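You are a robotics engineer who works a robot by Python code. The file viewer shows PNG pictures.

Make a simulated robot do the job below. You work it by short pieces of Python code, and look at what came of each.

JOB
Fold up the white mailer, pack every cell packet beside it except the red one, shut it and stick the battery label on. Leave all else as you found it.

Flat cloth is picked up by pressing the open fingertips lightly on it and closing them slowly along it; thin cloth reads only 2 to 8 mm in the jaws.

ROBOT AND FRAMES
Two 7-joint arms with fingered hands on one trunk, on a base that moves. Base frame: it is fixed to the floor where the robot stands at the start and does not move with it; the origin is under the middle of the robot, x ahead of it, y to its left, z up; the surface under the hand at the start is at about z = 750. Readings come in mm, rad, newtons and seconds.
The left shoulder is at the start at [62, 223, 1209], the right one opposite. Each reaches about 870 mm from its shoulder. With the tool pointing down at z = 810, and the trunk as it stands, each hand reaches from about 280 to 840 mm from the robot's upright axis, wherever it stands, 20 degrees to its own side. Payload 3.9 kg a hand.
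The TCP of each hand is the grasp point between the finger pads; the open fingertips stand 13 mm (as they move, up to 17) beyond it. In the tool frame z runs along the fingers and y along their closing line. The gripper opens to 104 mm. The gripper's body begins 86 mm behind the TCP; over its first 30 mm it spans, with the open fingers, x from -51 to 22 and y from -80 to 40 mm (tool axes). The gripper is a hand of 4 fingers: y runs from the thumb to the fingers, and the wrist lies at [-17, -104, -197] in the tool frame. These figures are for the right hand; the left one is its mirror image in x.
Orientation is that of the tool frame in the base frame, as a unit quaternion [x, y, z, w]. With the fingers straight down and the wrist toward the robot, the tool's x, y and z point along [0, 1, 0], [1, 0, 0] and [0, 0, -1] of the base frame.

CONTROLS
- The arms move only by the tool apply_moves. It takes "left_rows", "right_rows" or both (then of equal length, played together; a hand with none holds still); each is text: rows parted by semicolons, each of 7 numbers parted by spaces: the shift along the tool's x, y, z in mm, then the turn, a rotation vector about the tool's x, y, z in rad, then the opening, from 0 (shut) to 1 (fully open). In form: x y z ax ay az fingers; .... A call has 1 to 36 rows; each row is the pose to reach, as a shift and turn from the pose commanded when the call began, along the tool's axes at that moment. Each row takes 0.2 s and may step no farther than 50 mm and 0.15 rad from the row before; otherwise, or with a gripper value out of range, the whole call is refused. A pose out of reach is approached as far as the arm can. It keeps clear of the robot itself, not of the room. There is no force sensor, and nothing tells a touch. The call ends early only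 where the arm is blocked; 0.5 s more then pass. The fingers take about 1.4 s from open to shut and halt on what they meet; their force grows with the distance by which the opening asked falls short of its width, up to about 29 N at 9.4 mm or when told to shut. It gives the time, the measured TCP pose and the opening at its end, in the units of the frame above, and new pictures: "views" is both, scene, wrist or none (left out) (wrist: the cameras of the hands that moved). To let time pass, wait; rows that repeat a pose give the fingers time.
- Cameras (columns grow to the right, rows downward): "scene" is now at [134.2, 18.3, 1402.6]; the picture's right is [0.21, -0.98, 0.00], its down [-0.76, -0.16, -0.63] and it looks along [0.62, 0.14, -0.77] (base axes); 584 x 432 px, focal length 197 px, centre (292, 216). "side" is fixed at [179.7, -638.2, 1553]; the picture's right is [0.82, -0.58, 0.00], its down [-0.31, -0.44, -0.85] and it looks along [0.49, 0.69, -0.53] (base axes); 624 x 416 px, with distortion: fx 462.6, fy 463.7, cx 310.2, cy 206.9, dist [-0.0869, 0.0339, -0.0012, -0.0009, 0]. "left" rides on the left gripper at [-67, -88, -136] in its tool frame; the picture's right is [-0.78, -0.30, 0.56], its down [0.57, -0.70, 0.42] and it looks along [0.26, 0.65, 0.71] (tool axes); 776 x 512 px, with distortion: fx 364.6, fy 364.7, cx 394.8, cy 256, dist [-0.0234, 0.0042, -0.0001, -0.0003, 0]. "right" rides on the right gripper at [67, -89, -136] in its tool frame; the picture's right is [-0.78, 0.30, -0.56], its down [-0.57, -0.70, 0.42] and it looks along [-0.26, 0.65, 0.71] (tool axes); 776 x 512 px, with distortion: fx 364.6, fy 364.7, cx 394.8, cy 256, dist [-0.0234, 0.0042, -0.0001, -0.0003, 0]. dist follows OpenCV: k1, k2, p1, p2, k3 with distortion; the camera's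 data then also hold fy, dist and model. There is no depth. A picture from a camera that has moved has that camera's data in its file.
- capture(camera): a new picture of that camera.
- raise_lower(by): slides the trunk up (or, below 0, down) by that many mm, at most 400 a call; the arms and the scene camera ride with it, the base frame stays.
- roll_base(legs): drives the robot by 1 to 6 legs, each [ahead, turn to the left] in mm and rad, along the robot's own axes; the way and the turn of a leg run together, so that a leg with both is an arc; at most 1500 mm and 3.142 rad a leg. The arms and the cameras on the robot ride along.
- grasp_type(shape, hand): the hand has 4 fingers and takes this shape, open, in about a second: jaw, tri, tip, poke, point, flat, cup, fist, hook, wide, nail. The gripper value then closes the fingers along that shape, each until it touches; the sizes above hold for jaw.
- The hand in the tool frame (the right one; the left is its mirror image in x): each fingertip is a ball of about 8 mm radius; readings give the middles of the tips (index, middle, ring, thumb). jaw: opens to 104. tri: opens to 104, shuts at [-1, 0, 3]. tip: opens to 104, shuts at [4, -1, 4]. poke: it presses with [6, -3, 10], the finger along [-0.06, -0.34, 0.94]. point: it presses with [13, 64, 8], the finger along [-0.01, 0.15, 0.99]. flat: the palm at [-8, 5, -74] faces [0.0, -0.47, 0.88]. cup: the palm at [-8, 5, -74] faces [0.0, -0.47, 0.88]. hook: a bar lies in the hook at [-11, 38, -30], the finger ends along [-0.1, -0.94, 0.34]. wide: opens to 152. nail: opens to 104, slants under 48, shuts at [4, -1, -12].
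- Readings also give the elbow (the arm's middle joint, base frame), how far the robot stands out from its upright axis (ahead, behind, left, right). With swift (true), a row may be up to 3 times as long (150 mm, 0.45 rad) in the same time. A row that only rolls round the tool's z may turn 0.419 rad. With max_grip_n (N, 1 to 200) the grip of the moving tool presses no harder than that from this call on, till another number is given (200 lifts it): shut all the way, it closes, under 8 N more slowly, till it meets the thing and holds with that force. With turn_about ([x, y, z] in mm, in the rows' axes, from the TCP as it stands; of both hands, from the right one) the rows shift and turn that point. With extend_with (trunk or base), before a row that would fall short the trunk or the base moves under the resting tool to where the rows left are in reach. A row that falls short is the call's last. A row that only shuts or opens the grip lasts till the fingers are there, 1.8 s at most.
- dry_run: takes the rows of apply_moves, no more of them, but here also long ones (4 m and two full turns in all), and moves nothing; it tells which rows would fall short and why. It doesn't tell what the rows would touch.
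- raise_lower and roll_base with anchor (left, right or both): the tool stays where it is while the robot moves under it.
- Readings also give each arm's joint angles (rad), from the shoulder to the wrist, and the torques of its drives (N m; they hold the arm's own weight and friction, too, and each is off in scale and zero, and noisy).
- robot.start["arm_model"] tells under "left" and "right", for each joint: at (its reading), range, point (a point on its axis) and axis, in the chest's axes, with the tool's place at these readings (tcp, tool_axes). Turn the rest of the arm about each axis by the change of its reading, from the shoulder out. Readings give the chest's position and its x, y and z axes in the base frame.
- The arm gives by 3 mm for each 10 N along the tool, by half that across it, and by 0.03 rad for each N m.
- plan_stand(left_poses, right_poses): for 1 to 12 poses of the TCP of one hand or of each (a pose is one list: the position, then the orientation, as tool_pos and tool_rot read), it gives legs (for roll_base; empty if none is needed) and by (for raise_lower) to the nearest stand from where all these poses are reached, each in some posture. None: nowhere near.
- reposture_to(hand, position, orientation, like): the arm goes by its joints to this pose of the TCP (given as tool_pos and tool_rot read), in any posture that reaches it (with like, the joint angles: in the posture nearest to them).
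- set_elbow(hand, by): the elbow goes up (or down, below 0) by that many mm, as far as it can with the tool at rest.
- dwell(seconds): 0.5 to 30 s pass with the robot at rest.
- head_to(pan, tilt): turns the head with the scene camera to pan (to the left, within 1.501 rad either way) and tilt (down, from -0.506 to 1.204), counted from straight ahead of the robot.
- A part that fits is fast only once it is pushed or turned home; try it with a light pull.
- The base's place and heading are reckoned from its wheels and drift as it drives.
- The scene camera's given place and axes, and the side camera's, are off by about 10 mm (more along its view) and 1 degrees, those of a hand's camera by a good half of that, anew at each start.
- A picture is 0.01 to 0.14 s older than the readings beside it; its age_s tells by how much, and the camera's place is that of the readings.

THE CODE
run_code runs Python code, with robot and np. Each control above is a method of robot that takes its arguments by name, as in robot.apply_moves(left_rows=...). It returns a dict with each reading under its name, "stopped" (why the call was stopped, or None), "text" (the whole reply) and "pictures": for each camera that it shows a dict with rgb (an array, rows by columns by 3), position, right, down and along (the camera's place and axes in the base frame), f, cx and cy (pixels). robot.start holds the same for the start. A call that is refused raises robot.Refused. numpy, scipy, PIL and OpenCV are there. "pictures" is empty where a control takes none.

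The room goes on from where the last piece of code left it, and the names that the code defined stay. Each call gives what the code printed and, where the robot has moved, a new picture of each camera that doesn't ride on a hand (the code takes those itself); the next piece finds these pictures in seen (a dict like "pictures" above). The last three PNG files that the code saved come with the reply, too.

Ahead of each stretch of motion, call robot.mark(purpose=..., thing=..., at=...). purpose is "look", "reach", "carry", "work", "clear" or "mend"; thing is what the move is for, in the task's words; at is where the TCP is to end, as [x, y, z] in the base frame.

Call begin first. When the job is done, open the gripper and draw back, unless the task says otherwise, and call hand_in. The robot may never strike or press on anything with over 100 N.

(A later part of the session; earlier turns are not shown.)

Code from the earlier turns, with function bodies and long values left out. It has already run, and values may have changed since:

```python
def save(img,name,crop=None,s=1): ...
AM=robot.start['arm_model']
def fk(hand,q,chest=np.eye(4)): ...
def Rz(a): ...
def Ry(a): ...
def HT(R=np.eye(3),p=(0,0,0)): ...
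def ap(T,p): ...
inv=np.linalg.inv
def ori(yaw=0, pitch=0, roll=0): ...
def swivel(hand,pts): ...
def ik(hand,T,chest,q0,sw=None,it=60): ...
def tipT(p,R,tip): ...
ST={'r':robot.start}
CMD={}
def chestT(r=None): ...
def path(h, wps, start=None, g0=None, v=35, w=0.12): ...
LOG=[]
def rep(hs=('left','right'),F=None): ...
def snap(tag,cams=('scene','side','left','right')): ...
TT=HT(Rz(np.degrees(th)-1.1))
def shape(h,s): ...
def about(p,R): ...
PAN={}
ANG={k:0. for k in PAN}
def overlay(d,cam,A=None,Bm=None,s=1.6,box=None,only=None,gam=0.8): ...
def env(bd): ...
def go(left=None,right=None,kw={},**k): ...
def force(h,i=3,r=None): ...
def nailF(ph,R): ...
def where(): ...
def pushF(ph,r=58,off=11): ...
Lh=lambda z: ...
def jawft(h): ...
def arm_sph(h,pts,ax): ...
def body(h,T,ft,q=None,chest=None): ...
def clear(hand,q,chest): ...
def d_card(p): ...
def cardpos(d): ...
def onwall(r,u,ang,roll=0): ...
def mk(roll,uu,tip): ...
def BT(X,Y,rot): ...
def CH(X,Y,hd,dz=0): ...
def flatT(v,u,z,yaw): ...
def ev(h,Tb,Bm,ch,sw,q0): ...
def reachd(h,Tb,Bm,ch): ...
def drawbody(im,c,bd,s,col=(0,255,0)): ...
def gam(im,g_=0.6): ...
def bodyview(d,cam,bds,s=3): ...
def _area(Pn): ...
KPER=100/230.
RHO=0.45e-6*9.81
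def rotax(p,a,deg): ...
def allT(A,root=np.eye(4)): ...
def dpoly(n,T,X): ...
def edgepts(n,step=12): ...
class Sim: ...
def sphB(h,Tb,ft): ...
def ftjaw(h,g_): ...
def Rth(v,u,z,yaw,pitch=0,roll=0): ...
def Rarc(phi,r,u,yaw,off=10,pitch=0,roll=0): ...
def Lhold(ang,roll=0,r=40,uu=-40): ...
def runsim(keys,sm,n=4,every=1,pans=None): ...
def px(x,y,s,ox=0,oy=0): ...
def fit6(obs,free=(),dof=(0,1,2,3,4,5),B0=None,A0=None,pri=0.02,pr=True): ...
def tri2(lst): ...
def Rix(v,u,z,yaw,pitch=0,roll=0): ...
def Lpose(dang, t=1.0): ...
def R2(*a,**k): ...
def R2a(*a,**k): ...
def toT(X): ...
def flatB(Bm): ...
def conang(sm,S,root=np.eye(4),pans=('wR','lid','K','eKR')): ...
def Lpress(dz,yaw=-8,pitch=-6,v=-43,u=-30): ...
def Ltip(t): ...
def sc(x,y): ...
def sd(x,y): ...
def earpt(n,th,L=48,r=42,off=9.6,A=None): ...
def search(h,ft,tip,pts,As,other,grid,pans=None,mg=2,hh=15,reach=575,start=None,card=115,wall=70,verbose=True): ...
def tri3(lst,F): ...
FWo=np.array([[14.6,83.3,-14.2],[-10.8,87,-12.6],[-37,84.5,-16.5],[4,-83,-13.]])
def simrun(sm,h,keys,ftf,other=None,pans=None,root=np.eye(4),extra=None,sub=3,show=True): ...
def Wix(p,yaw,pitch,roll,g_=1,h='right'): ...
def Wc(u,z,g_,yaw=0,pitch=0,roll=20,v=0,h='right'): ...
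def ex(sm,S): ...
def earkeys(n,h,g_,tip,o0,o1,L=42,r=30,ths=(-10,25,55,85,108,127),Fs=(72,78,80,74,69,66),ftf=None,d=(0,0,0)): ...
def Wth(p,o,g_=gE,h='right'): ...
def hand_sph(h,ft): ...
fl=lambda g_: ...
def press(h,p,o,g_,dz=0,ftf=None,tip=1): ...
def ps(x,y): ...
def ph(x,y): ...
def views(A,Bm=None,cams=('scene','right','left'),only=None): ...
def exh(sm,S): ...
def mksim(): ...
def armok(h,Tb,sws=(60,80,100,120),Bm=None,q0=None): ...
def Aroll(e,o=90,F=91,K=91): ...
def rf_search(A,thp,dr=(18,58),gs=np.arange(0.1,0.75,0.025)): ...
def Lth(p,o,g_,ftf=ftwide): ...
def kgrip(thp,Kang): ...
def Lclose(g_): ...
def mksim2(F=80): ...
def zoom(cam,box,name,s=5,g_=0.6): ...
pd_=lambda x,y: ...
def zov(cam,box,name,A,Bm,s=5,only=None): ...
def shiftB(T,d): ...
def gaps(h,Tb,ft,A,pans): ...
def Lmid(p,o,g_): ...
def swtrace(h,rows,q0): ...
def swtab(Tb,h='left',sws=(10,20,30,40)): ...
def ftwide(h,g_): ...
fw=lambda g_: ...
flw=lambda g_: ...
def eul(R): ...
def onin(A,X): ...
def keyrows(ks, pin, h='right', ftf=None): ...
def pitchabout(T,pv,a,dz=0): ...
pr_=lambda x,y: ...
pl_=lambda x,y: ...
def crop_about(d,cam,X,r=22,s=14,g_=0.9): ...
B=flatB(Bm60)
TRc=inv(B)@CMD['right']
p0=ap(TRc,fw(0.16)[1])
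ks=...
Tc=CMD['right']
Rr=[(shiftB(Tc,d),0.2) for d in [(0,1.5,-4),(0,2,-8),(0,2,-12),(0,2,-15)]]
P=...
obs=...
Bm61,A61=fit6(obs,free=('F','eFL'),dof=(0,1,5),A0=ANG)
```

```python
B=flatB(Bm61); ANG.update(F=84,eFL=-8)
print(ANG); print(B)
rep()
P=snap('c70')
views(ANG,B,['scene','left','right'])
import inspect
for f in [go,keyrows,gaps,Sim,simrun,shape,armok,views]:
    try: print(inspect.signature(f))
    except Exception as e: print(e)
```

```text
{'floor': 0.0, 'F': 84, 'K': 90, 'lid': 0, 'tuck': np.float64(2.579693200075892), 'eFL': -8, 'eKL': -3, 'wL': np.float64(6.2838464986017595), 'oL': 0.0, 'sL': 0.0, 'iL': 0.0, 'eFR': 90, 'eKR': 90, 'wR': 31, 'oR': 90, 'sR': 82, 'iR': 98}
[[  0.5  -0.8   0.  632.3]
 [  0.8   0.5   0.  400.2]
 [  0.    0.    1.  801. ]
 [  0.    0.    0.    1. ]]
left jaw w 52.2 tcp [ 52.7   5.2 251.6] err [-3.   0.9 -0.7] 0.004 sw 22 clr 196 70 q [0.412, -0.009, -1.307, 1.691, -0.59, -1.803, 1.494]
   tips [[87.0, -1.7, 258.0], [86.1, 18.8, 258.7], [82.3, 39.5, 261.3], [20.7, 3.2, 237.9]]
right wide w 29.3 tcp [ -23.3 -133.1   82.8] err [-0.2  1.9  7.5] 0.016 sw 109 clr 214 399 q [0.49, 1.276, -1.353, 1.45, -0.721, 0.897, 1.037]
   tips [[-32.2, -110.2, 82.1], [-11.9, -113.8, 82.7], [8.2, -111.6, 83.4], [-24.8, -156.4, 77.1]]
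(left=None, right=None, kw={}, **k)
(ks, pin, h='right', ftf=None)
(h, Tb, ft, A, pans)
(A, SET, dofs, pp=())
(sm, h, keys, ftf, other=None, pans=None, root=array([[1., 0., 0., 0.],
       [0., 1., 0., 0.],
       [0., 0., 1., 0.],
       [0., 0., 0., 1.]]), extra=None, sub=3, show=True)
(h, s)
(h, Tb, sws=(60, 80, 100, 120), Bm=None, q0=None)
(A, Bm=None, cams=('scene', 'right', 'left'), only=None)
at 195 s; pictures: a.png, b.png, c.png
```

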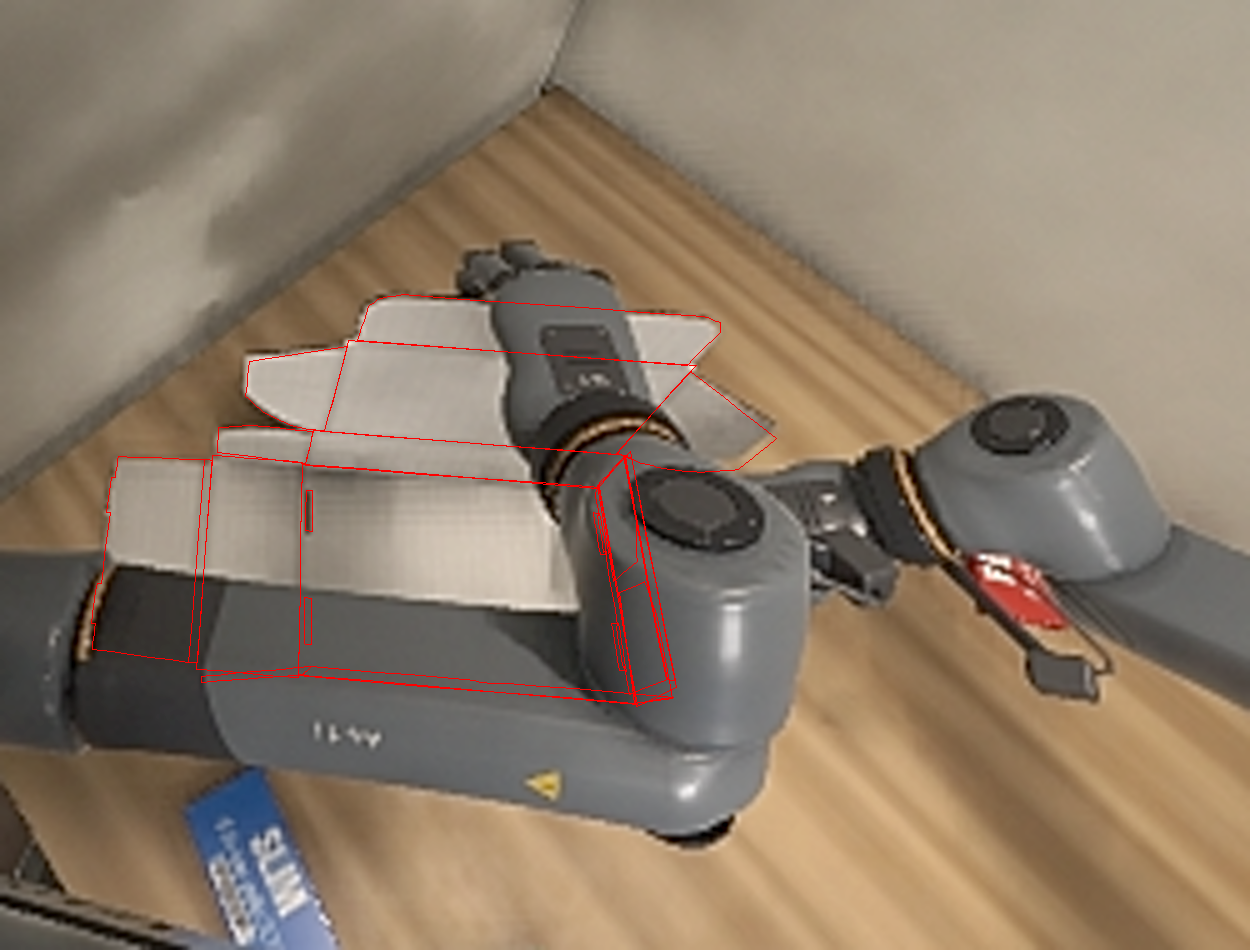

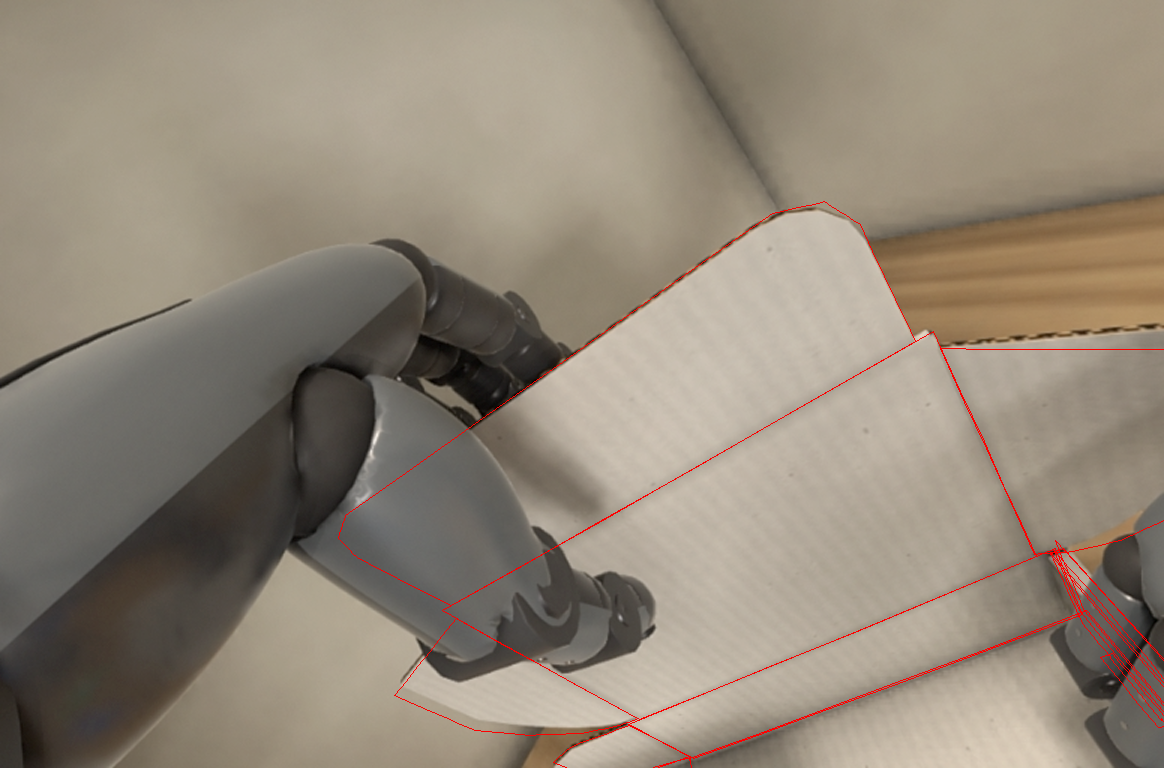

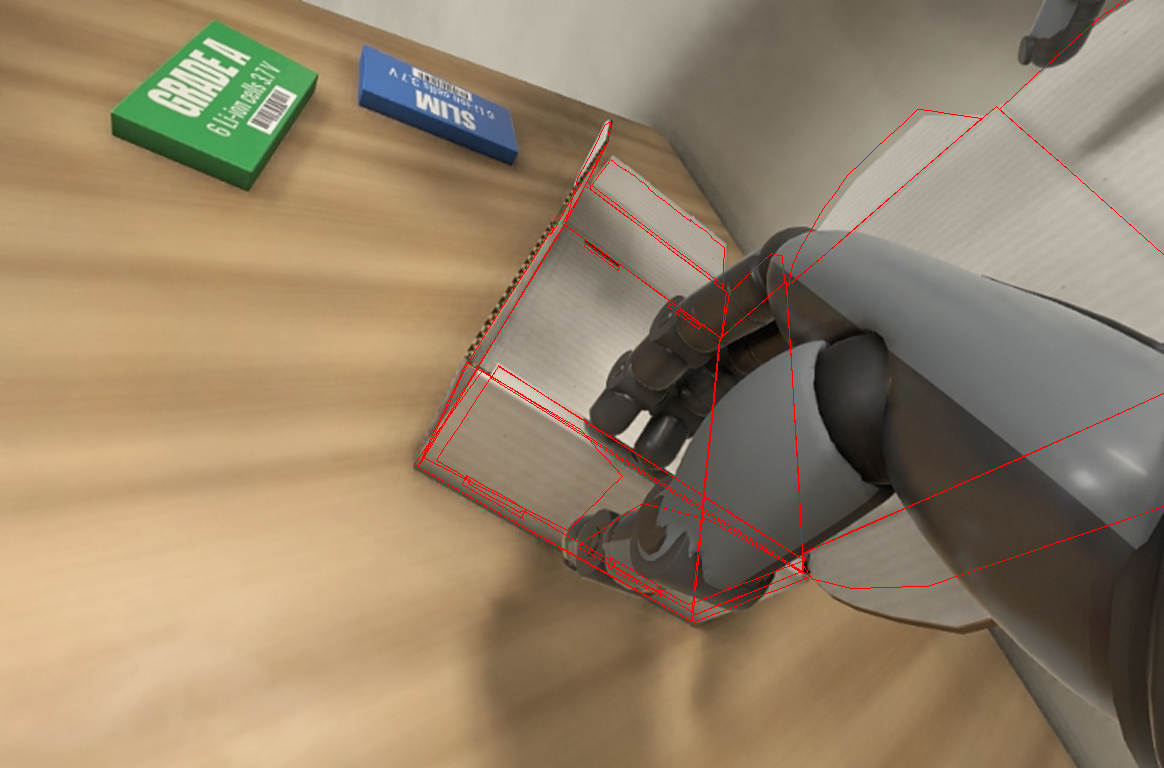

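```python
for k,v in PAN.items(): print(k,v[0],v[1],v[2],np.round(v[3]).astype(int).tolist())
```

```text
floor None [0. 0.] [0. 0.] [[-76, -118], [-76, 118], [76, 118], [76, -118]]
F floor [-75.5   0. ] [0. 1.] [[-76, -116], [-146, -116], [-146, -10], [-139, -8], [-136, 0], [-139, 8], [-146, 10], [-146, 116], [-76, 116]]
K floor [75.5  0. ] [ 0. -1.] [[76, -116], [146, -116], [146, 116], [76, 116]]
lid K [146.   0.] [ 0. -1.] [[146, -108], [294, -108], [294, 108], [146, 108]]
tuck lid [294.   0.] [ 0. -1.] [[294, -102], [342, -102], [354, -97], [360, -85], [360, 85], [354, 97], [342, 102], [294, 102]]
eFL F [  0.  115.5] [1. 0.] [[-79, 116], [-79, 186], [-129, 186], [-142, 162], [-144, 116]]
eKL K [  0.  115.5] [1. 0.] [[79, 116], [79, 186], [129, 186], [142, 162], [144, 116]]
wL lid [  0.  107.5] [1. 0.] [[148, 108], [152, 121], [163, 137], [185, 155], [213, 169], [267, 169], [286, 108]]
oL floor [  0. 118.] [1. 0.] [[-77, 118], [-77, 190], [77, 190], [77, 118]]
sL oL [  0. 190.] [1. 0.] [[-73, 190], [-73, 196], [73, 196], [73, 190]]
iL sL [  0. 196.] [1. 0.] [[-73, 196], [-70, 266], [-53, 266], [-53, 268], [-26, 268], [-26, 266], [26, 266], [26, 268], [53, 268], [53, 266], [70, 266], [73, 196]]
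eFR F [   0.  -115.5] [-1.  0.] [[-79, -116], [-79, -186], [-129, -186], [-142, -162], [-144, -116]]
eKR K [   0.  -115.5] [-1.  0.] [[79, -116], [79, -186], [129, -186], [142, -162], [144, -116]]
wR lid [   0.  -107.5] [-1.  0.] [[148, -108], [152, -121], [163, -137], [185, -155], [213, -169], [267, -169], [286, -108]]
oR floor [   0. -118.] [-1.  0.] [[-77, -118], [-77, -190], [77, -190], [77, -118]]
sR oR [   0. -190.] [-1.  0.] [[-73, -190], [-73, -196], [73, -196], [73, -190]]
iR sR [   0. -196.] [-1.  0.] [[-73, -196], [-70, -266], [-53, -266], [-53, -268], [-26, -268], [-26, -266], [26, -266], [26, -268], [53, -268], [53, -266], [70, -266], [73, -196]]
at 195 s; pictures: none, as the robot has not moved
```

```python
print(eul((inv(B)@CMD['left'])[:3,:3]), (inv(B)@CMD['left'])[:3,3]); print(FWo, KPER, RHO)
print(ftwide('left',1.0), ftwide('left',.5))
A0=dict(ANG,K=85,lid=-3,wL=4)
for yaw in (0,10,20,-10):
  for pit in (0,-10,10):
    for ro in (0,-15):
        f=ftwide('left',1.0)
        Tb=tipT((92,168,50),ori(yaw,pit,ro),f[0])
        gp,S=gaps('left',Tb,f,dict(A0,eFL=14),['eFL','eKL','wL','lid','oL','F'])
        print((yaw,pit,ro),'th',S[39,:3].round(),'mid',S[19,:3].round(),'ring',S[29,:3].round(),gp,armok('left',Tb,(0,15,30)))
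```

```text
(np.float64(4.4), np.float64(18.0), np.float64(0.0)) [ 55.7   4.3 252.3]
[[ 14.6  83.3 -14.2]
 [-10.8  87.  -12.6]
 [-37.   84.5 -16.5]
 [ -1.2 -83.6 -14.3]] 0.43478260869565216 4.4145e-06
[[-14.6  83.3 -14.2]
 [ 10.8  87.  -12.6]
 [ 37.   84.5 -16.5]
 [  1.2 -83.6 -14.3]] [[-10.7  45.3   4. ]
 [ 11.   46.    4. ]
 [ 33.7  46.    0. ]
 [ -0.  -47.4   2.3]]
(0, 0, 0) th [-75. 184.  50.] mid [ 96. 193.  48.] ring [ 93. 220.  52.] {'eFL': (-7.6, 37), 'eKL': (-4.5, 6), 'wL': (13.7, 3), 'lid': (50.5, 3), 'oL': (38.4, 39), 'F': (58.3, 37)} [(0, 0, 305, 108, -1.1, 1.3), (15, 0, 316, 46, -1.2, 1.5), (30, 0, 328, -12, -1.3, 1.7)]
(0, 0, -15) th [-75. 183.  46.] mid [ 96. 192.  42.] ring [ 93. 218.  39.] {'eFL': (-8.3, 37), 'eKL': (-3.8, 7), 'wL': (22.6, 3), 'lid': (55.4, 7), 'oL': (34.3, 39), 'F': (58.2, 39)} [(0, 0, 333, 122, -0.8, 1.3), (15, 0, 347, 58, -0.8, 1.6), (30, 0, 362, -3, -0.9, 1.8)]
(0, -10, 0) th [-72. 184.  79.] mid [ 95. 193.  48.] ring [ 94. 220.  52.] {'eFL': (10.5, 39), 'eKL': (-1.7, 7), 'wL': (7.7, 2), 'lid': (50.5, 3), 'oL': (40.2, 19), 'F': (59.7, 39)} [(0, 0, 316, 117, -1.2, 1.1), (15, 0, 325, 52, -1.3, 1.3), (30, 0, 337, -8, -1.3, 1.5)]
(0, -10, -15) th [-72. 191.  74.] mid [ 95. 192.  41.] ring [ 94. 218.  39.] {'eFL': (9.8, 39), 'eKL': (-1.8, 7), 'wL': (19.8, 2), 'lid': (55.6, 8), 'oL': (34.2, 19), 'F': (66.3, 39)} [(0, 0, 351, 89, -0.9, 1.0), (15, 0, 358, 69, -1.0, 1.2), (30, 0, 371, 5, -1.0, 1.5)]
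(0, 10, 0) th [-72. 184.  21.] mid [ 96. 193.  49.] ring [ 93. 220.  52.] {'eFL': (-10.5, 36), 'eKL': (-7.3, 6), 'wL': (16.5, 3), 'lid': (50.6, 5), 'oL': (9.4, 39), 'F': (51.6, 56)} [(0, 0, 305, 99, -1.0, 1.6), (15, 0, 313, 40, -1.1, 1.7), (30, 0, 322, -13, -1.3, 1.9)]
(0, 10, -15) th [-72. 176.  18.] mid [ 96. 192.  43.] ring [ 93. 218.  39.] {'eFL': (-10.1, 36), 'eKL': (-6.2, 6), 'wL': (24.7, 3), 'lid': (55.1, 7), 'oL': (6.3, 39), 'F': (50.7, 39)} [(0, 0, 334, 107, -0.7, 1.8), (15, 0, 343, 46, -0.8, 1.9), (30, 0, 354, -10, -1.0, 2.1)]
(10, 0, 0) th [-75. 155.  50.] mid [ 91. 194.  48.] ring [ 84. 219.  52.] {'eFL': (-9.8, 38), 'eKL': (-4.6, 6), 'wL': (11.5, 2), 'lid': (48.6, 3), 'oL': (38.4, 39), 'F': (29.7, 39)} [(0, 0, 282, 105, -1.3, 1.5), (15, 0, 292, 45, -1.4, 1.7), (30, 0, 302, -9, -1.4, 1.8)]
(10, 0, -15) th [-75. 154.  46.] mid [ 91. 192.  42.] ring [ 84. 218.  39.] {'eFL': (-9.9, 38), 'eKL': (-4.4, 6), 'wL': (21.2, 3), 'lid': (54.9, 7), 'oL': (33.2, 19), 'F': (29.2, 39)} [(0, 0, 310, 107, -0.9, 1.6), (15, 0, 323, 45, -1.0, 1.8), (30, 0, 334, -12, -1.1, 2.0)]
(10, -10, 0) th [-73. 155.  79.] mid [ 91. 194.  48.] ring [ 85. 219.  52.] {'eFL': (0.3, 39), 'eKL': (-1.7, 7), 'wL': (5.6, 2), 'lid': (48.5, 2), 'oL': (38.7, 19), 'F': (31.6, 39)} [(0, 0, 297, 112, -1.3, 1.3), (15, 0, 305, 50, -1.4, 1.5), (30, 0, 317, -8, -1.5, 1.7)]
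(10, -10, -15) th [-74. 162.  74.] mid [ 91. 192.  41.] ring [ 85. 218.  39.] {'eFL': (-3.8, 39), 'eKL': (-2.4, 7), 'wL': (17.9, 2), 'lid': (55.5, 8), 'oL': (32.6, 19), 'F': (37.6, 39)} [(0, 0, 326, 119, -1.0, 1.3), (15, 0, 336, 56, -1.1, 1.5), (30, 0, 350, -6, -1.1, 1.8)]
(10, 10, 0) th [-73. 155.  21.] mid [ 91. 194.  49.] ring [ 84. 219.  52.] {'eFL': (-9.2, 38), 'eKL': (-7.6, 6), 'wL': (14.2, 3), 'lid': (48.0, 3), 'oL': (9.4, 39), 'F': (30.1, 39)} [(0, 0, 275, 98, -1.2, 1.7), (15, 0, 282, 43, -1.3, 1.8), (30, 0, 290, -5, -1.5, 2.0)]
(10, 10, -15) th [-71. 147.  18.] mid [ 92. 193.  43.] ring [ 84. 218.  39.] {'eFL': (-9.0, 38), 'eKL': (-7.0, 6), 'wL': (22.7, 3), 'lid': (54.2, 6), 'oL': (6.3, 39), 'F': (22.4, 39)} [(0, 0, 302, 96, -0.9, 2.0), (15, 0, 310, 39, -1.1, 2.1), (30, 0, 319, -12, -1.2, 2.2)]
(20, 0, 0) th [-70. 126.  50.] mid [ 87. 193.  48.] ring [ 75. 217.  52.] {'eFL': (-2.3, 39), 'eKL': (-4.7, 6), 'wL': (8.5, 2), 'lid': (44.6, 2), 'oL': (38.3, 19), 'F': (4.8, 39)} [(0, 0, 260, 108, -1.4, 1.7), (15, 0, 269, 51, -1.5, 1.8), (30, 0, 278, 1, -1.6, 2.0)]
(20, 0, -15) th [-70. 125.  46.] mid [ 87. 192.  42.] ring [ 76. 216.  39.] {'eFL': (-2.4, 39), 'eKL': (-5.2, 6), 'wL': (19.1, 2), 'lid': (54.3, 6), 'oL': (32.0, 19), 'F': (4.2, 39)} [(0, 0, 285, 102, -1.1, 1.9), (15, 0, 296, 42, -1.2, 2.0), (30, 0, 306, -10, -1.3, 2.2)]
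(20, -10, 0) th [-68. 127.  79.] mid [ 86. 193.  48.] ring [ 76. 217.  52.] {'eFL': (5.0, 39), 'eKL': (-2.4, 18), 'wL': (3.4, 2), 'lid': (45.5, 1), 'oL': (37.6, 19), 'F': (10.1, 39)} [(0, 0, 279, 112, -1.4, 1.5), (15, 0, 287, 52, -1.5, 1.7), (30, 0, 299, -3, -1.6, 1.9)]
(20, -10, -15) th [-70. 133.  74.] mid [ 87. 192.  41.] ring [ 76. 216.  39.] {'eFL': (-1.0, 39), 'eKL': (-2.9, 7), 'wL': (15.8, 2), 'lid': (55.3, 7), 'oL': (31.3, 19), 'F': (12.1, 39)} [(0, 0, 304, 112, -1.1, 1.6), (15, 0, 315, 48, -1.2, 1.8), (30, 0, 328, -10, -1.2, 2.0)]
(20, 10, 0) th [-68. 127.  21.] mid [ 87. 193.  49.] ring [ 75. 217.  52.] {'eFL': (-3.1, 39), 'eKL': (-7.8, 6), 'wL': (11.8, 3), 'lid': (44.5, 2), 'oL': (9.4, 39), 'F': (4.9, 39)} [(0, 0, 248, 106, -1.4, 1.8), (15, 0, 254, 55, -1.5, 2.0), (30, 0, 262, 11, -1.6, 2.1)]
(20, 10, -15) th [-65. 119.  18.] mid [ 87. 192.  43.] ring [ 75. 216.  39.] {'eFL': (1.0, 39), 'eKL': (-7.7, 6), 'wL': (20.5, 3), 'lid': (52.8, 5), 'oL': (6.3, 39), 'F': (2.8, 39)} [(0, 0, 270, 97, -1.2, 2.1), (15, 0, 277, 44, -1.3, 2.2), (30, 0, 286, -1, -1.4, 2.4)]
(-10, 0, 0) th [-70. 213.  50.] mid [100. 192.  48.] ring [102. 219.  52.] {'eFL': (15.4, 37), 'eKL': (-4.2, 6), 'wL': (15.1, 3), 'lid': (51.8, 5), 'oL': (41.0, 9), 'F': (84.7, 35)} [(0, 0, 329, 119, -0.9, 1.0), (15, 0, 340, 55, -1.0, 1.2), (30, 0, 354, -6, -1.1, 1.4)]
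(-10, 0, -15) th [-70. 212.  46.] mid [100. 191.  42.] ring [102. 217.  39.] {'eFL': (17.4, 37), 'eKL': (-3.2, 7), 'wL': (23.8, 3), 'lid': (55.6, 8), 'oL': (36.7, 19), 'F': (87.3, 39)} [(0, 0, 356, 86, -0.7, 0.9), (15, 0, 367, 78, -0.7, 1.2), (30, 0, 384, 15, -0.7, 1.5)]
(-10, -10, 0) th [-67. 212.  79.] mid [100. 192.  48.] ring [103. 219.  52.] {'eFL': (25.8, 39), 'eKL': (-1.6, 7), 'wL': (9.7, 2), 'lid': (51.2, 3), 'oL': (41.0, 9), 'F': (87.9, 37)} [(0, 0, 338, 103, -1.1, 0.8), (15, 0, 346, 60, -1.2, 1.0), (30, 0, 357, -3, -1.2, 1.2)]
(-10, -10, -15) th [-66. 219.  74.] mid [ 99. 191.  41.] ring [102. 217.  39.] {'eFL': (28.8, 39), 'eKL': (-1.2, 7), 'wL': (21.5, 2), 'lid': (55.6, 8), 'oL': (36.0, 19), 'F': (95.1, 39)} [(0, 0, 379, 59, -0.9, 0.6), (15, 0, 382, 59, -0.9, 0.9), (30, 0, 391, 20, -0.9, 1.1)]
(-10, 10, 0) th [-67. 212.  21.] mid [100. 192.  49.] ring [102. 219.  52.] {'eFL': (12.9, 35), 'eKL': (-6.8, 6), 'wL': (18.6, 3), 'lid': (52.2, 6), 'oL': (19.5, 39), 'F': (60.1, 56)} [(0, 0, 334, 111, -0.8, 1.4), (15, 0, 344, 49, -0.9, 1.5), (30, 0, 355, -9, -1.0, 1.7)]
(-10, 10, -15) th [-69. 204.  18.] mid [100. 191.  43.] ring [102. 218.  39.] {'eFL': (10.1, 37), 'eKL': (-5.3, 6), 'wL': (26.4, 3), 'lid': (55.7, 8), 'oL': (11.7, 39), 'F': (79.4, 39)} [(0, 0, 357, 117, -0.5, 1.4), (15, 0, 373, 68, -0.6, 1.7), (30, 0, 387, 8, -0.7, 1.9)]
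at 195 s; pictures: none, as the robot has not moved
```

```python
print(np.array(AM['left']['range']).round(2))
print(type(LOG),len(LOG),type(LOG[-1]), list(LOG[-1].keys()) if isinstance(LOG[-1],dict) else len(LOG[-1]))
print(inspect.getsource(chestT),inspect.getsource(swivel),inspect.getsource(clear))
print({k:v for k,v in ST['r'].items() if k not in('text','pictures')})
```

```text
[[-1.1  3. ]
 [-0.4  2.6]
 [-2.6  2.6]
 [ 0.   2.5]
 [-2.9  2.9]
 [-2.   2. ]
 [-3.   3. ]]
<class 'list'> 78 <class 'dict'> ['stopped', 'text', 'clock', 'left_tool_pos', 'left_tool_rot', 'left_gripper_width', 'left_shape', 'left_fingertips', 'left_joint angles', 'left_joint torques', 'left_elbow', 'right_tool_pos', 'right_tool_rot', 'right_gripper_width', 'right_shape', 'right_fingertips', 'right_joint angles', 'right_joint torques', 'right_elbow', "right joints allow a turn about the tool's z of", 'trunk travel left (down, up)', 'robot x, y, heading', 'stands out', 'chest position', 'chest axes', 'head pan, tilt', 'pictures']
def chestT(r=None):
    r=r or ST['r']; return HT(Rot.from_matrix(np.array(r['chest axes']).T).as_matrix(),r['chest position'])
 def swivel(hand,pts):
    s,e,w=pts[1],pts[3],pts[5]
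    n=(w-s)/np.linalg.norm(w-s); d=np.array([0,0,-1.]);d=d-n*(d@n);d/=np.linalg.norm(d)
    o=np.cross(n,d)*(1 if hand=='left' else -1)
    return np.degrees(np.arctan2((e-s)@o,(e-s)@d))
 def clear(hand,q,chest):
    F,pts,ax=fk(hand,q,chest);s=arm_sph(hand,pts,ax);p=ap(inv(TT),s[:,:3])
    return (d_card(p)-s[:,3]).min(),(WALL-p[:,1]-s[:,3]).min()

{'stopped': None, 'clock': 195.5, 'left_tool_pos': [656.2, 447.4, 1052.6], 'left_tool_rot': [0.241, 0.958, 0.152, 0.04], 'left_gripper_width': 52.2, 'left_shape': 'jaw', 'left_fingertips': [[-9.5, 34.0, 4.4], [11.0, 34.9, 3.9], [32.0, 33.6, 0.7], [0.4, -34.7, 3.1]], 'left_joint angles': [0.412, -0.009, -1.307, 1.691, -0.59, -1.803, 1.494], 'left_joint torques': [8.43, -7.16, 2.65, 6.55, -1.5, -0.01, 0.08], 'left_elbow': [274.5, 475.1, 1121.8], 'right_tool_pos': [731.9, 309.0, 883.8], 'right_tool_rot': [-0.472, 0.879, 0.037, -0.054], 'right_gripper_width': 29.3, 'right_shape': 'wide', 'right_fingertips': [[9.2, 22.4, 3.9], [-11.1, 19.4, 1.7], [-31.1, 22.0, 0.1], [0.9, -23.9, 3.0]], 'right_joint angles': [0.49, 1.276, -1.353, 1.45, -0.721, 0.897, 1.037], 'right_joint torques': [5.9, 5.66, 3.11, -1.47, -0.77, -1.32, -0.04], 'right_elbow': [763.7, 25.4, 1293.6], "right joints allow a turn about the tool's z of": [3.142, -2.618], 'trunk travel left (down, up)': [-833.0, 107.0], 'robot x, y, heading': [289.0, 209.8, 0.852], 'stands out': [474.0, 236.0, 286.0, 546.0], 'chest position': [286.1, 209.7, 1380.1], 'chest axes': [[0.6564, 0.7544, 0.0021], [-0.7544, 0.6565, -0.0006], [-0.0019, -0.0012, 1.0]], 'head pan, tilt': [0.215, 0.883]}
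at 195 s; pictures: none, as the robot has not moved
```

```python
for i,r in enumerate(LOG):
    if 'left_joint angles' not in r: continue
    ch=chestT(r); q=r['left_joint angles']; F_,pts,ax=fk('left',q,ch)
    if i and np.allclose(q,LOG[i-1]['left_joint angles'],atol=0.01): continue
    print(i,r['clock'],'sw %.0f'%swivel('left',pts),np.round(q,2).tolist(),'elb',ap(inv(ch),pts[3]).round().tolist(),'wr',ap(inv(ch),pts[5]).round().tolist(),'wall %.0f'%clear('left',q,ch)[1])
```

```text
0 3.4 sw 37 [-0.51, 0.3, 0.66, 2.19, 0.87, -1.32, -0.45] elb [-62.0, 319.0, -243.0] wr [205.0, 536.0, -170.0] wall 6
1 7.1 sw 10 [-0.08, 0.22, -0.56, 2.17, 0.09, -1.35, 0.1] elb [72.0, 271.0, -287.0] wr [372.0, 136.0, -171.0] wall 231
4 15.7 sw 19 [0.2, 0.2, -0.69, 1.41, 0.16, -0.8, 0.21] elb [153.0, 260.0, -277.0] wr [456.0, 102.0, -345.0] wall 63
5 18.5 sw 24 [0.24, 0.22, -0.76, 1.29, 0.17, -0.69, 0.28] elb [165.0, 263.0, -273.0] wr [457.0, 102.0, -375.0] wall 56
10 25.6 sw 46 [0.4, 0.42, -0.95, 1.36, 0.69, -0.63, -0.21] elb [208.0, 309.0, -243.0] wr [479.0, 123.0, -368.0] wall -2
11 26.9 sw 18 [0.24, 0.17, -0.59, 1.33, 0.57, -0.82, -0.54] elb [167.0, 252.0, -274.0] wr [479.0, 124.0, -368.0] wall 66
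12 29.1 sw 25 [0.3, 0.22, -0.68, 1.27, 0.68, -0.74, -0.59] elb [181.0, 263.0, -267.0] wr [482.0, 123.0, -382.0] wall 51
18 53.1 sw 25 [0.31, 0.21, -0.68, 1.25, 0.67, -0.74, -0.58] elb [186.0, 259.0, -266.0] wr [487.0, 121.0, -382.0] wall 54
22 65.6 sw 27 [0.31, 0.22, -0.7, 1.23, 0.71, -0.71, -0.6] elb [186.0, 262.0, -265.0] wr [482.0, 125.0, -394.0] wall 49
24 71.9 sw 16 [0.2, 0.1, -0.76, 0.98, 0.37, -0.39, -0.27] elb [151.0, 229.0, -280.0] wr [410.0, 105.0, -478.0] wall 64
26 78.6 sw 16 [0.21, 0.1, -0.76, 0.97, 0.37, -0.39, -0.27] elb [152.0, 228.0, -279.0] wr [411.0, 104.0, -479.0] wall 65
29 90.7 sw 27 [0.36, 0.13, -0.88, 0.85, 0.69, -0.35, -0.45] elb [195.0, 229.0, -264.0] wr [444.0, 109.0, -481.0] wall 49
30 91.6 sw 28 [0.37, 0.12, -0.88, 0.84, 0.7, -0.33, -0.45] elb [196.0, 228.0, -264.0] wr [443.0, 111.0, -483.0] wall 51
31 93.6 sw 28 [0.36, 0.13, -0.88, 0.85, 0.71, -0.33, -0.46] elb [195.0, 229.0, -264.0] wr [443.0, 110.0, -483.0] wall 49
33 99.6 sw 16 [0.2, -0.03, -1.45, 0.83, -0.82, -1.08, 2.07] elb [131.0, 183.0, -282.0] wr [227.0, -84.0, -476.0] wall 112
34 101.3 sw 16 [0.18, 0.1, -1.42, 1.19, -0.76, -1.22, 1.87] elb [127.0, 220.0, -285.0] wr [227.0, -84.0, -413.0] wall 82
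35 104.8 sw 17 [0.19, 0.07, -1.44, 1.1, -0.83, -1.22, 1.96] elb [130.0, 212.0, -285.0] wr [223.0, -85.0, -430.0] wall 88
36 106.9 sw 14 [0.11, 0.24, -1.51, 1.34, -0.93, -1.18, 2.01] elb [106.0, 261.0, -286.0] wr [166.0, -51.0, -416.0] wall 51
37 108.6 sw 15 [0.12, 0.29, -1.52, 1.41, -0.93, -1.16, 2.05] elb [109.0, 277.0, -283.0] wr [166.0, -39.0, -407.0] wall 35
38 111.1 sw 16 [0.17, 0.15, -1.37, 1.4, -0.39, -1.18, 1.57] elb [127.0, 235.0, -285.0] wr [249.0, -75.0, -375.0] wall 71
39 114.7 sw 15 [0.23, -0.05, -1.51, 1.21, -0.35, -1.08, 1.44] elb [137.0, 177.0, -280.0] wr [217.0, -145.0, -377.0] wall 109
40 116.2 sw 14 [0.22, -0.01, -1.48, 1.37, -0.33, -1.19, 1.37] elb [136.0, 187.0, -281.0] wr [216.0, -145.0, -337.0] wall 101
41 118.1 sw 14 [0.17, 0.12, -1.59, 1.44, -0.73, -1.12, 1.67] elb [121.0, 226.0, -286.0] wr [156.0, -110.0, -351.0] wall 80
42 120.8 sw 22 [0.33, -0.03, -1.57, 1.28, -0.26, -1.18, 1.56] elb [162.0, 181.0, -274.0] wr [221.0, -149.0, -359.0] wall 89
47 131.5 sw 27 [0.38, -0.04, -1.69, 1.23, -0.35, -1.22, 1.72] elb [171.0, 177.0, -270.0] wr [194.0, -152.0, -374.0] wall 88
55 153.3 sw 28 [0.36, 0.08, -1.78, 1.38, -0.66, -1.32, 2.0] elb [169.0, 213.0, -274.0] wr [143.0, -117.0, -367.0] wall 59
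56 155.4 sw 26 [0.34, -0.04, -1.78, 1.21, -0.61, -1.36, 1.91] elb [158.0, 179.0, -274.0] wr [141.0, -148.0, -382.0] wall 93
57 159.1 sw 26 [0.32, 0.17, -1.62, 1.49, -0.27, -1.27, 1.68] elb [164.0, 237.0, -276.0] wr [204.0, -97.0, -359.0] wall 45
58 161.8 sw 26 [0.32, 0.17, -1.62, 1.5, -0.28, -1.28, 1.68] elb [163.0, 237.0, -276.0] wr [202.0, -97.0, -357.0] wall 45
59 164.0 sw 28 [0.34, 0.14, -1.58, 1.45, -0.23, -1.24, 1.65] elb [171.0, 230.0, -274.0] wr [225.0, -101.0, -361.0] wall 46
60 166.9 sw 26 [0.31, 0.16, -1.6, 1.48, -0.27, -1.27, 1.67] elb [162.0, 235.0, -276.0] wr [206.0, -99.0, -358.0] wall 50
62 171.3 sw 50 [1.02, -0.02, -1.21, 1.24, 0.1, -1.7, 1.56] elb [320.0, 146.0, -149.0] wr [452.0, -175.0, -129.0] wall 21
63 172.4 sw 33 [0.87, -0.14, -1.03, 1.17, -0.18, -1.68, 1.4] elb [287.0, 126.0, -180.0] wr [452.0, -175.0, -130.0] wall 57
64 174.5 sw 40 [0.71, 0.09, -1.25, 1.67, -0.12, -1.8, 1.54] elb [272.0, 198.0, -215.0] wr [348.0, -133.0, -145.0] wall 9
65 175.5 sw 19 [0.47, -0.07, -1.08, 1.6, -0.42, -1.72, 1.29] elb [209.0, 165.0, -251.0] wr [349.0, -132.0, -145.0] wall 75
66 176.7 sw 22 [0.41, -0.01, -1.31, 1.69, -0.59, -1.8, 1.5] elb [193.0, 184.0, -263.0] wr [262.0, -142.0, -173.0] wall 70
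at 195 s; pictures: none, as the robot has not moved
```

```python
def armtab(h,Tb,ch,sws,q0=None,Bm=None):
    Bm=B if Bm is None else Bm; o=[]
    for s_ in sws:
        q,e=ik(h,Bm@Tb,ch,ST['r'][h+'_joint angles'] if q0 is None else q0,s_,it=60); c=clear(h,q,ch); pts=fk(h,q,ch)[1]
        o.append(f"sw{s_} e{e:.0f} {'w%.0f'%c[1] if h=='left' else 'c%.0f'%c[0]} j2 {q[1]:.2f} j6 {q[5]:.1f} j7 {q[6]:.1f}")
    return ' | '.join(o)+' wr '+str(ap(inv(ch),pts[5]).round().tolist())
KLs={'earA':tipT((92,168,50),ori(10,0,-10),ftwide('left',1.)[0]),
     'earB':tipT((33,87,50),ori(0,0,0),ftwide('left',.3)[0]),
     'under':Lth((-43,251,13),(-55,43,-5),.5),
     'raise':Lth((-20,165,84),(-75,25,-5),.5),
     'roll':Lmid((0,113,83),(-90,6,-4),.2),
     'wing':Lmid((40,130,150),(-20,30,0),.2)}
KRs={'press':inv(B)@CMD['right'],'hook':Wth((0,0,10.5),(88,0,0),1.0)}
for back,turn in ((0,0),(-80,0),(-130,0),(-80,-10)):
    ch=chestT()@HT(np.eye(3),[back,0,0])@HT(Rz(turn),[0,0,0]); print('--- back',back,turn,ap(inv(TT),ch[:3,3]).round())
    for k,Tb in KLs.items(): print('L',k,armtab('left',Tb,ch,(10,25,40)))
    for k,Tb in KRs.items(): print('R',k,armtab('right',Tb,ch,(50,80,110)))
```

```text
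--- back 0 0 [ 321.  150. 1380.]
L earA sw10 e0 w64 j2 0.40 j6 -1.1 j7 1.7 | sw25 e0 w5 j2 0.52 j6 -1.2 j7 1.9 | sw40 e0 w-45 j2 0.60 j6 -1.3 j7 2.1 wr [239.0, 44.0, -355.0]
L earB sw10 e0 w71 j2 0.23 j6 -1.3 j7 1.5 | sw25 e0 w19 j2 0.32 j6 -1.4 j7 1.7 | sw40 e0 w-23 j2 0.38 j6 -1.5 j7 1.9 wr [253.0, -39.0, -329.0]
L under sw10 e0 w30 j2 0.05 j6 0.9 j7 0.9 | sw25 e174 w10 j2 0.88 j6 -0.0 j7 3.0 | sw40 e162 w-5 j2 0.78 j6 -0.1 j7 3.0 wr [200.0, 218.0, -334.0]
L raise sw10 e0 w35 j2 0.29 j6 -0.9 j7 -1.0 | sw25 e0 w33 j2 0.50 j6 -0.7 j7 -0.8 | sw40 e0 w-4 j2 0.68 j6 -0.5 j7 -0.6 wr [299.0, 163.0, -339.0]
L roll sw10 e0 w33 j2 0.25 j6 -1.2 j7 -0.9 | sw25 e0 w30 j2 0.44 j6 -1.1 j7 -0.7 | sw40 e0 w-28 j2 0.61 j6 -0.9 j7 -0.5 wr [351.0, 120.0, -311.0]
L wing sw10 e0 w39 j2 0.53 j6 -0.9 j7 1.6 | sw25 e0 w-21 j2 0.63 j6 -1.1 j7 1.7 | sw40 e0 w-69 j2 0.68 j6 -1.3 j7 1.8 wr [189.0, 46.0, -317.0]
R press sw50 e0 c20 j2 0.64 j6 1.5 j7 1.3 | sw80 e0 c114 j2 1.01 j6 1.2 j7 1.2 | sw110 e0 c215 j2 1.26 j6 0.9 j7 1.0 wr [413.0, -392.0, -322.0]
R hook sw50 e0 c28 j2 0.56 j6 0.9 j7 1.7 | sw80 e0 c131 j2 0.74 j6 0.6 j7 1.6 | sw110 e0 c220 j2 0.72 j6 0.2 j7 1.0 wr [388.0, -155.0, -387.0]
--- back -80 0 [ 258.  101. 1380.]
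L earA sw10 e0 w128 j2 0.24 j6 -1.0 j7 1.5 | sw25 e0 w72 j2 0.39 j6 -1.1 j7 1.7 | sw40 e0 w22 j2 0.50 j6 -1.2 j7 1.9 wr [319.0, 44.0, -356.0]
L earB sw10 e0 w131 j2 0.10 j6 -1.2 j7 1.4 | sw25 e0 w81 j2 0.22 j6 -1.3 j7 1.5 | sw40 e0 w37 j2 0.31 j6 -1.3 j7 1.7 wr [333.0, -39.0, -329.0]
L under sw10 e0 w32 j2 0.10 j6 0.8 j7 0.9 | sw25 e0 w30 j2 0.29 j6 0.7 j7 0.8 | sw40 e168 w25 j2 0.84 j6 -0.1 j7 3.0 wr [260.0, 198.0, -322.0]
L raise sw10 e0 w35 j2 0.19 j6 -0.9 j7 -1.0 | sw25 e0 w33 j2 0.39 j6 -0.8 j7 -0.8 | sw40 e0 w32 j2 0.57 j6 -0.6 j7 -0.7 wr [379.0, 163.0, -339.0]
L roll sw10 e0 w33 j2 0.15 j6 -1.3 j7 -0.9 | sw25 e0 w32 j2 0.33 j6 -1.1 j7 -0.8 | sw40 e0 w16 j2 0.50 j6 -1.0 j7 -0.7 wr [431.0, 120.0, -311.0]
L wing sw10 e0 w120 j2 0.35 j6 -0.7 j7 1.4 | sw25 e0 w58 j2 0.49 j6 -0.9 j7 1.5 | sw40 e0 w4 j2 0.60 j6 -1.0 j7 1.7 wr [269.0, 46.0, -317.0]
R press sw50 e0 c29 j2 0.64 j6 1.5 j7 1.2 | sw80 e0 c104 j2 0.93 j6 1.2 j7 1.2 | sw110 e0 c185 j2 1.09 j6 1.0 j7 1.0 wr [493.0, -392.0, -322.0]
R hook sw50 e0 c13 j2 0.44 j6 1.0 j7 1.5 | sw80 e0 c89 j2 0.61 j6 0.7 j7 1.5 | sw110 e0 c171 j2 0.61 j6 0.4 j7 1.1 wr [468.0, -155.0, -387.0]
--- back -130 0 [ 219.   70. 1380.]
L earA sw10 e0 w158 j2 0.16 j6 -1.0 j7 1.4 | sw25 e0 w106 j2 0.31 j6 -1.1 j7 1.6 | sw40 e0 w58 j2 0.43 j6 -1.1 j7 1.8 wr [369.0, 44.0, -356.0]
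L earB sw10 e0 w163 j2 0.03 j6 -1.2 j7 1.3 | sw25 e0 w116 j2 0.15 j6 -1.2 j7 1.4 | sw40 e0 w75 j2 0.26 j6 -1.3 j7 1.6 wr [383.0, -39.0, -329.0]
L under sw10 e0 w32 j2 0.11 j6 0.8 j7 1.0 | sw25 e0 w30 j2 0.29 j6 0.7 j7 0.8 | sw40 e0 w27 j2 0.46 j6 0.6 j7 0.6 wr [315.0, 255.0, -460.0]
L raise sw10 e0 w35 j2 0.15 j6 -1.0 j7 -1.0 | sw25 e0 w34 j2 0.33 j6 -0.8 j7 -0.9 | sw40 e0 w32 j2 0.51 j6 -0.6 j7 -0.8 wr [429.0, 163.0, -339.0]
L roll sw10 e0 w33 j2 0.10 j6 -1.3 j7 -1.0 | sw25 e0 w33 j2 0.27 j6 -1.1 j7 -0.9 | sw40 e0 w32 j2 0.43 j6 -1.0 j7 -0.8 wr [481.0, 120.0, -311.0]
L wing sw10 e0 w157 j2 0.25 j6 -0.6 j7 1.3 | sw25 e0 w98 j2 0.41 j6 -0.8 j7 1.5 | sw40 e0 w44 j2 0.53 j6 -0.9 j7 1.6 wr [319.0, 46.0, -317.0]
R press sw50 e0 c42 j2 0.60 j6 1.5 j7 1.1 | sw80 e0 c98 j2 0.82 j6 1.3 j7 1.1 | sw110 e0 c159 j2 0.94 j6 1.1 j7 0.9 wr [543.0, -392.0, -322.0]
R hook sw50 e0 c28 j2 0.34 j6 1.0 j7 1.4 | sw80 e0 c76 j2 0.49 j6 0.8 j7 1.3 | sw110 e0 c140 j2 0.50 j6 0.6 j7 1.1 wr [518.0, -155.0, -387.0]
--- back -80 -10 [ 258.  101. 1380.]
L earA sw10 e0 w116 j2 0.30 j6 -1.0 j7 1.6 | sw25 e0 w58 j2 0.47 j6 -1.1 j7 1.7 | sw40 e0 w5 j2 0.61 j6 -1.2 j7 1.9 wr [306.0, 98.0, -356.0]
L earB sw10 e0 w115 j2 0.20 j6 -1.3 j7 1.4 | sw25 e0 w62 j2 0.34 j6 -1.3 j7 1.6 | sw40 e0 w17 j2 0.46 j6 -1.4 j7 1.7 wr [335.0, 19.0, -329.0]
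L under sw10 e0 w32 j2 -0.03 j6 0.9 j7 0.9 | sw25 e0 w30 j2 0.17 j6 0.8 j7 0.8 | sw40 e176 w23 j2 0.79 j6 -0.1 j7 3.0 wr [227.0, 239.0, -312.0]
L raise sw10 e0 w35 j2 0.17 j6 -1.0 j7 -1.0 | sw25 e0 w33 j2 0.39 j6 -0.8 j7 -0.9 | sw40 e0 w32 j2 0.59 j6 -0.6 j7 -0.7 wr [345.0, 227.0, -339.0]
L roll sw10 e0 w33 j2 0.17 j6 -1.3 j7 -0.9 | sw25 e0 w32 j2 0.38 j6 -1.1 j7 -0.8 | sw40 e0 w12 j2 0.57 j6 -1.0 j7 -0.7 wr [404.0, 193.0, -311.0]
L wing sw10 e0 w101 j2 0.41 j6 -0.7 j7 1.5 | sw25 e0 w39 j2 0.58 j6 -0.9 j7 1.6 | sw40 e0 w-15 j2 0.71 j6 -1.1 j7 1.8 wr [257.0, 92.0, -317.0]
R press sw50 e0 c39 j2 0.54 j6 1.5 j7 1.2 | sw80 e0 c103 j2 0.75 j6 1.3 j7 1.1 | sw110 e0 c171 j2 0.84 j6 1.0 j7 1.0 wr [554.0, -301.0, -322.0]
R hook sw50 e0 c23 j2 0.27 j6 1.0 j7 1.4 | sw80 e0 c79 j2 0.38 j6 0.7 j7 1.4 | sw110 e0 c147 j2 0.36 j6 0.5 j7 1.1 wr [488.0, -71.0, -387.0]
at 195 s; pictures: none, as the robot has not moved
```

```python
TLc=inv(B)@CMD['left']; wr=ap(TLc,np.array([[17,-104,-197.]]))[0]
TL1=about(wr,Ry(-9))@TLc
for T_ in (TLc,TL1):
    gp,S=gaps('left',T_,ftwide('left',1.),dict(ANG,K=85),['tuck','lid']); print(gp,S[[9,19,29,39],:3].round().tolist(),'min z of parts behind v=60:',(S[:,2]-S[:,3])[S[:,0]>60].min())
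robot.mark(purpose='clear',thing='lid of the white mailer',at=list(map(float,(B@TL1)[:3,3])))
shape('left','wide')
go(path('left',[(B@TL1,1.0)]),None,ftl=flw,box=False,every=1,lim=(30,30,10))
P=snap('c71'); views(dict(ANG,K=85),B,['scene','left','right'])
```

```text
{'tuck': (21.3, 28), 'lid': (71.5, 9)} [[131.0, -5.0, 292.0], [133.0, 21.0, 291.0], [128.0, 47.0, 294.0], [-28.0, -1.0, 240.0]] min z of parts behind v=60: 283.1654388723718
{'tuck': (55.6, 29), 'lid': (93.5, 39)} [[147.0, -5.0, 330.0], [149.0, 21.0, 330.0], [143.0, 47.0, 332.0], [-3.0, -1.0, 254.0]] min z of parts behind v=60: 321.8921457476762
left wide [[-15.7, 81.0, -12.6], [10.8, 80.4, -9.2], [36.9, 79.0, -13.7], [-0.8, -82.9, -12.0]] 143.4
 0 hh(120, tT, palm) | l e0 sw25 j6 -1.8 j7 1.5 env(200, 62, 238.5) 
 1 hh(125, tT, palm) | l e0 sw27 j6 -1.8 j7 1.5 env(204, 55, 245.6) 
DRY 2 ['every row is in reach']
left wide w 151.1 tcp [ 75.    2.6 279.5] err [-3.  -1.7  0.2] 0.006 sw 26 clr 201 59 q [0.475, 0.007, -1.325, 1.665, -0.686, -1.791, 1.52]
   tips [[143.6, -6.9, 329.8], [142.3, 19.8, 328.3], [137.8, 46.0, 330.9], [-5.3, -3.7, 253.1]]
at 198 s; pictures: scene, side, a.png, b.png, c.png
```

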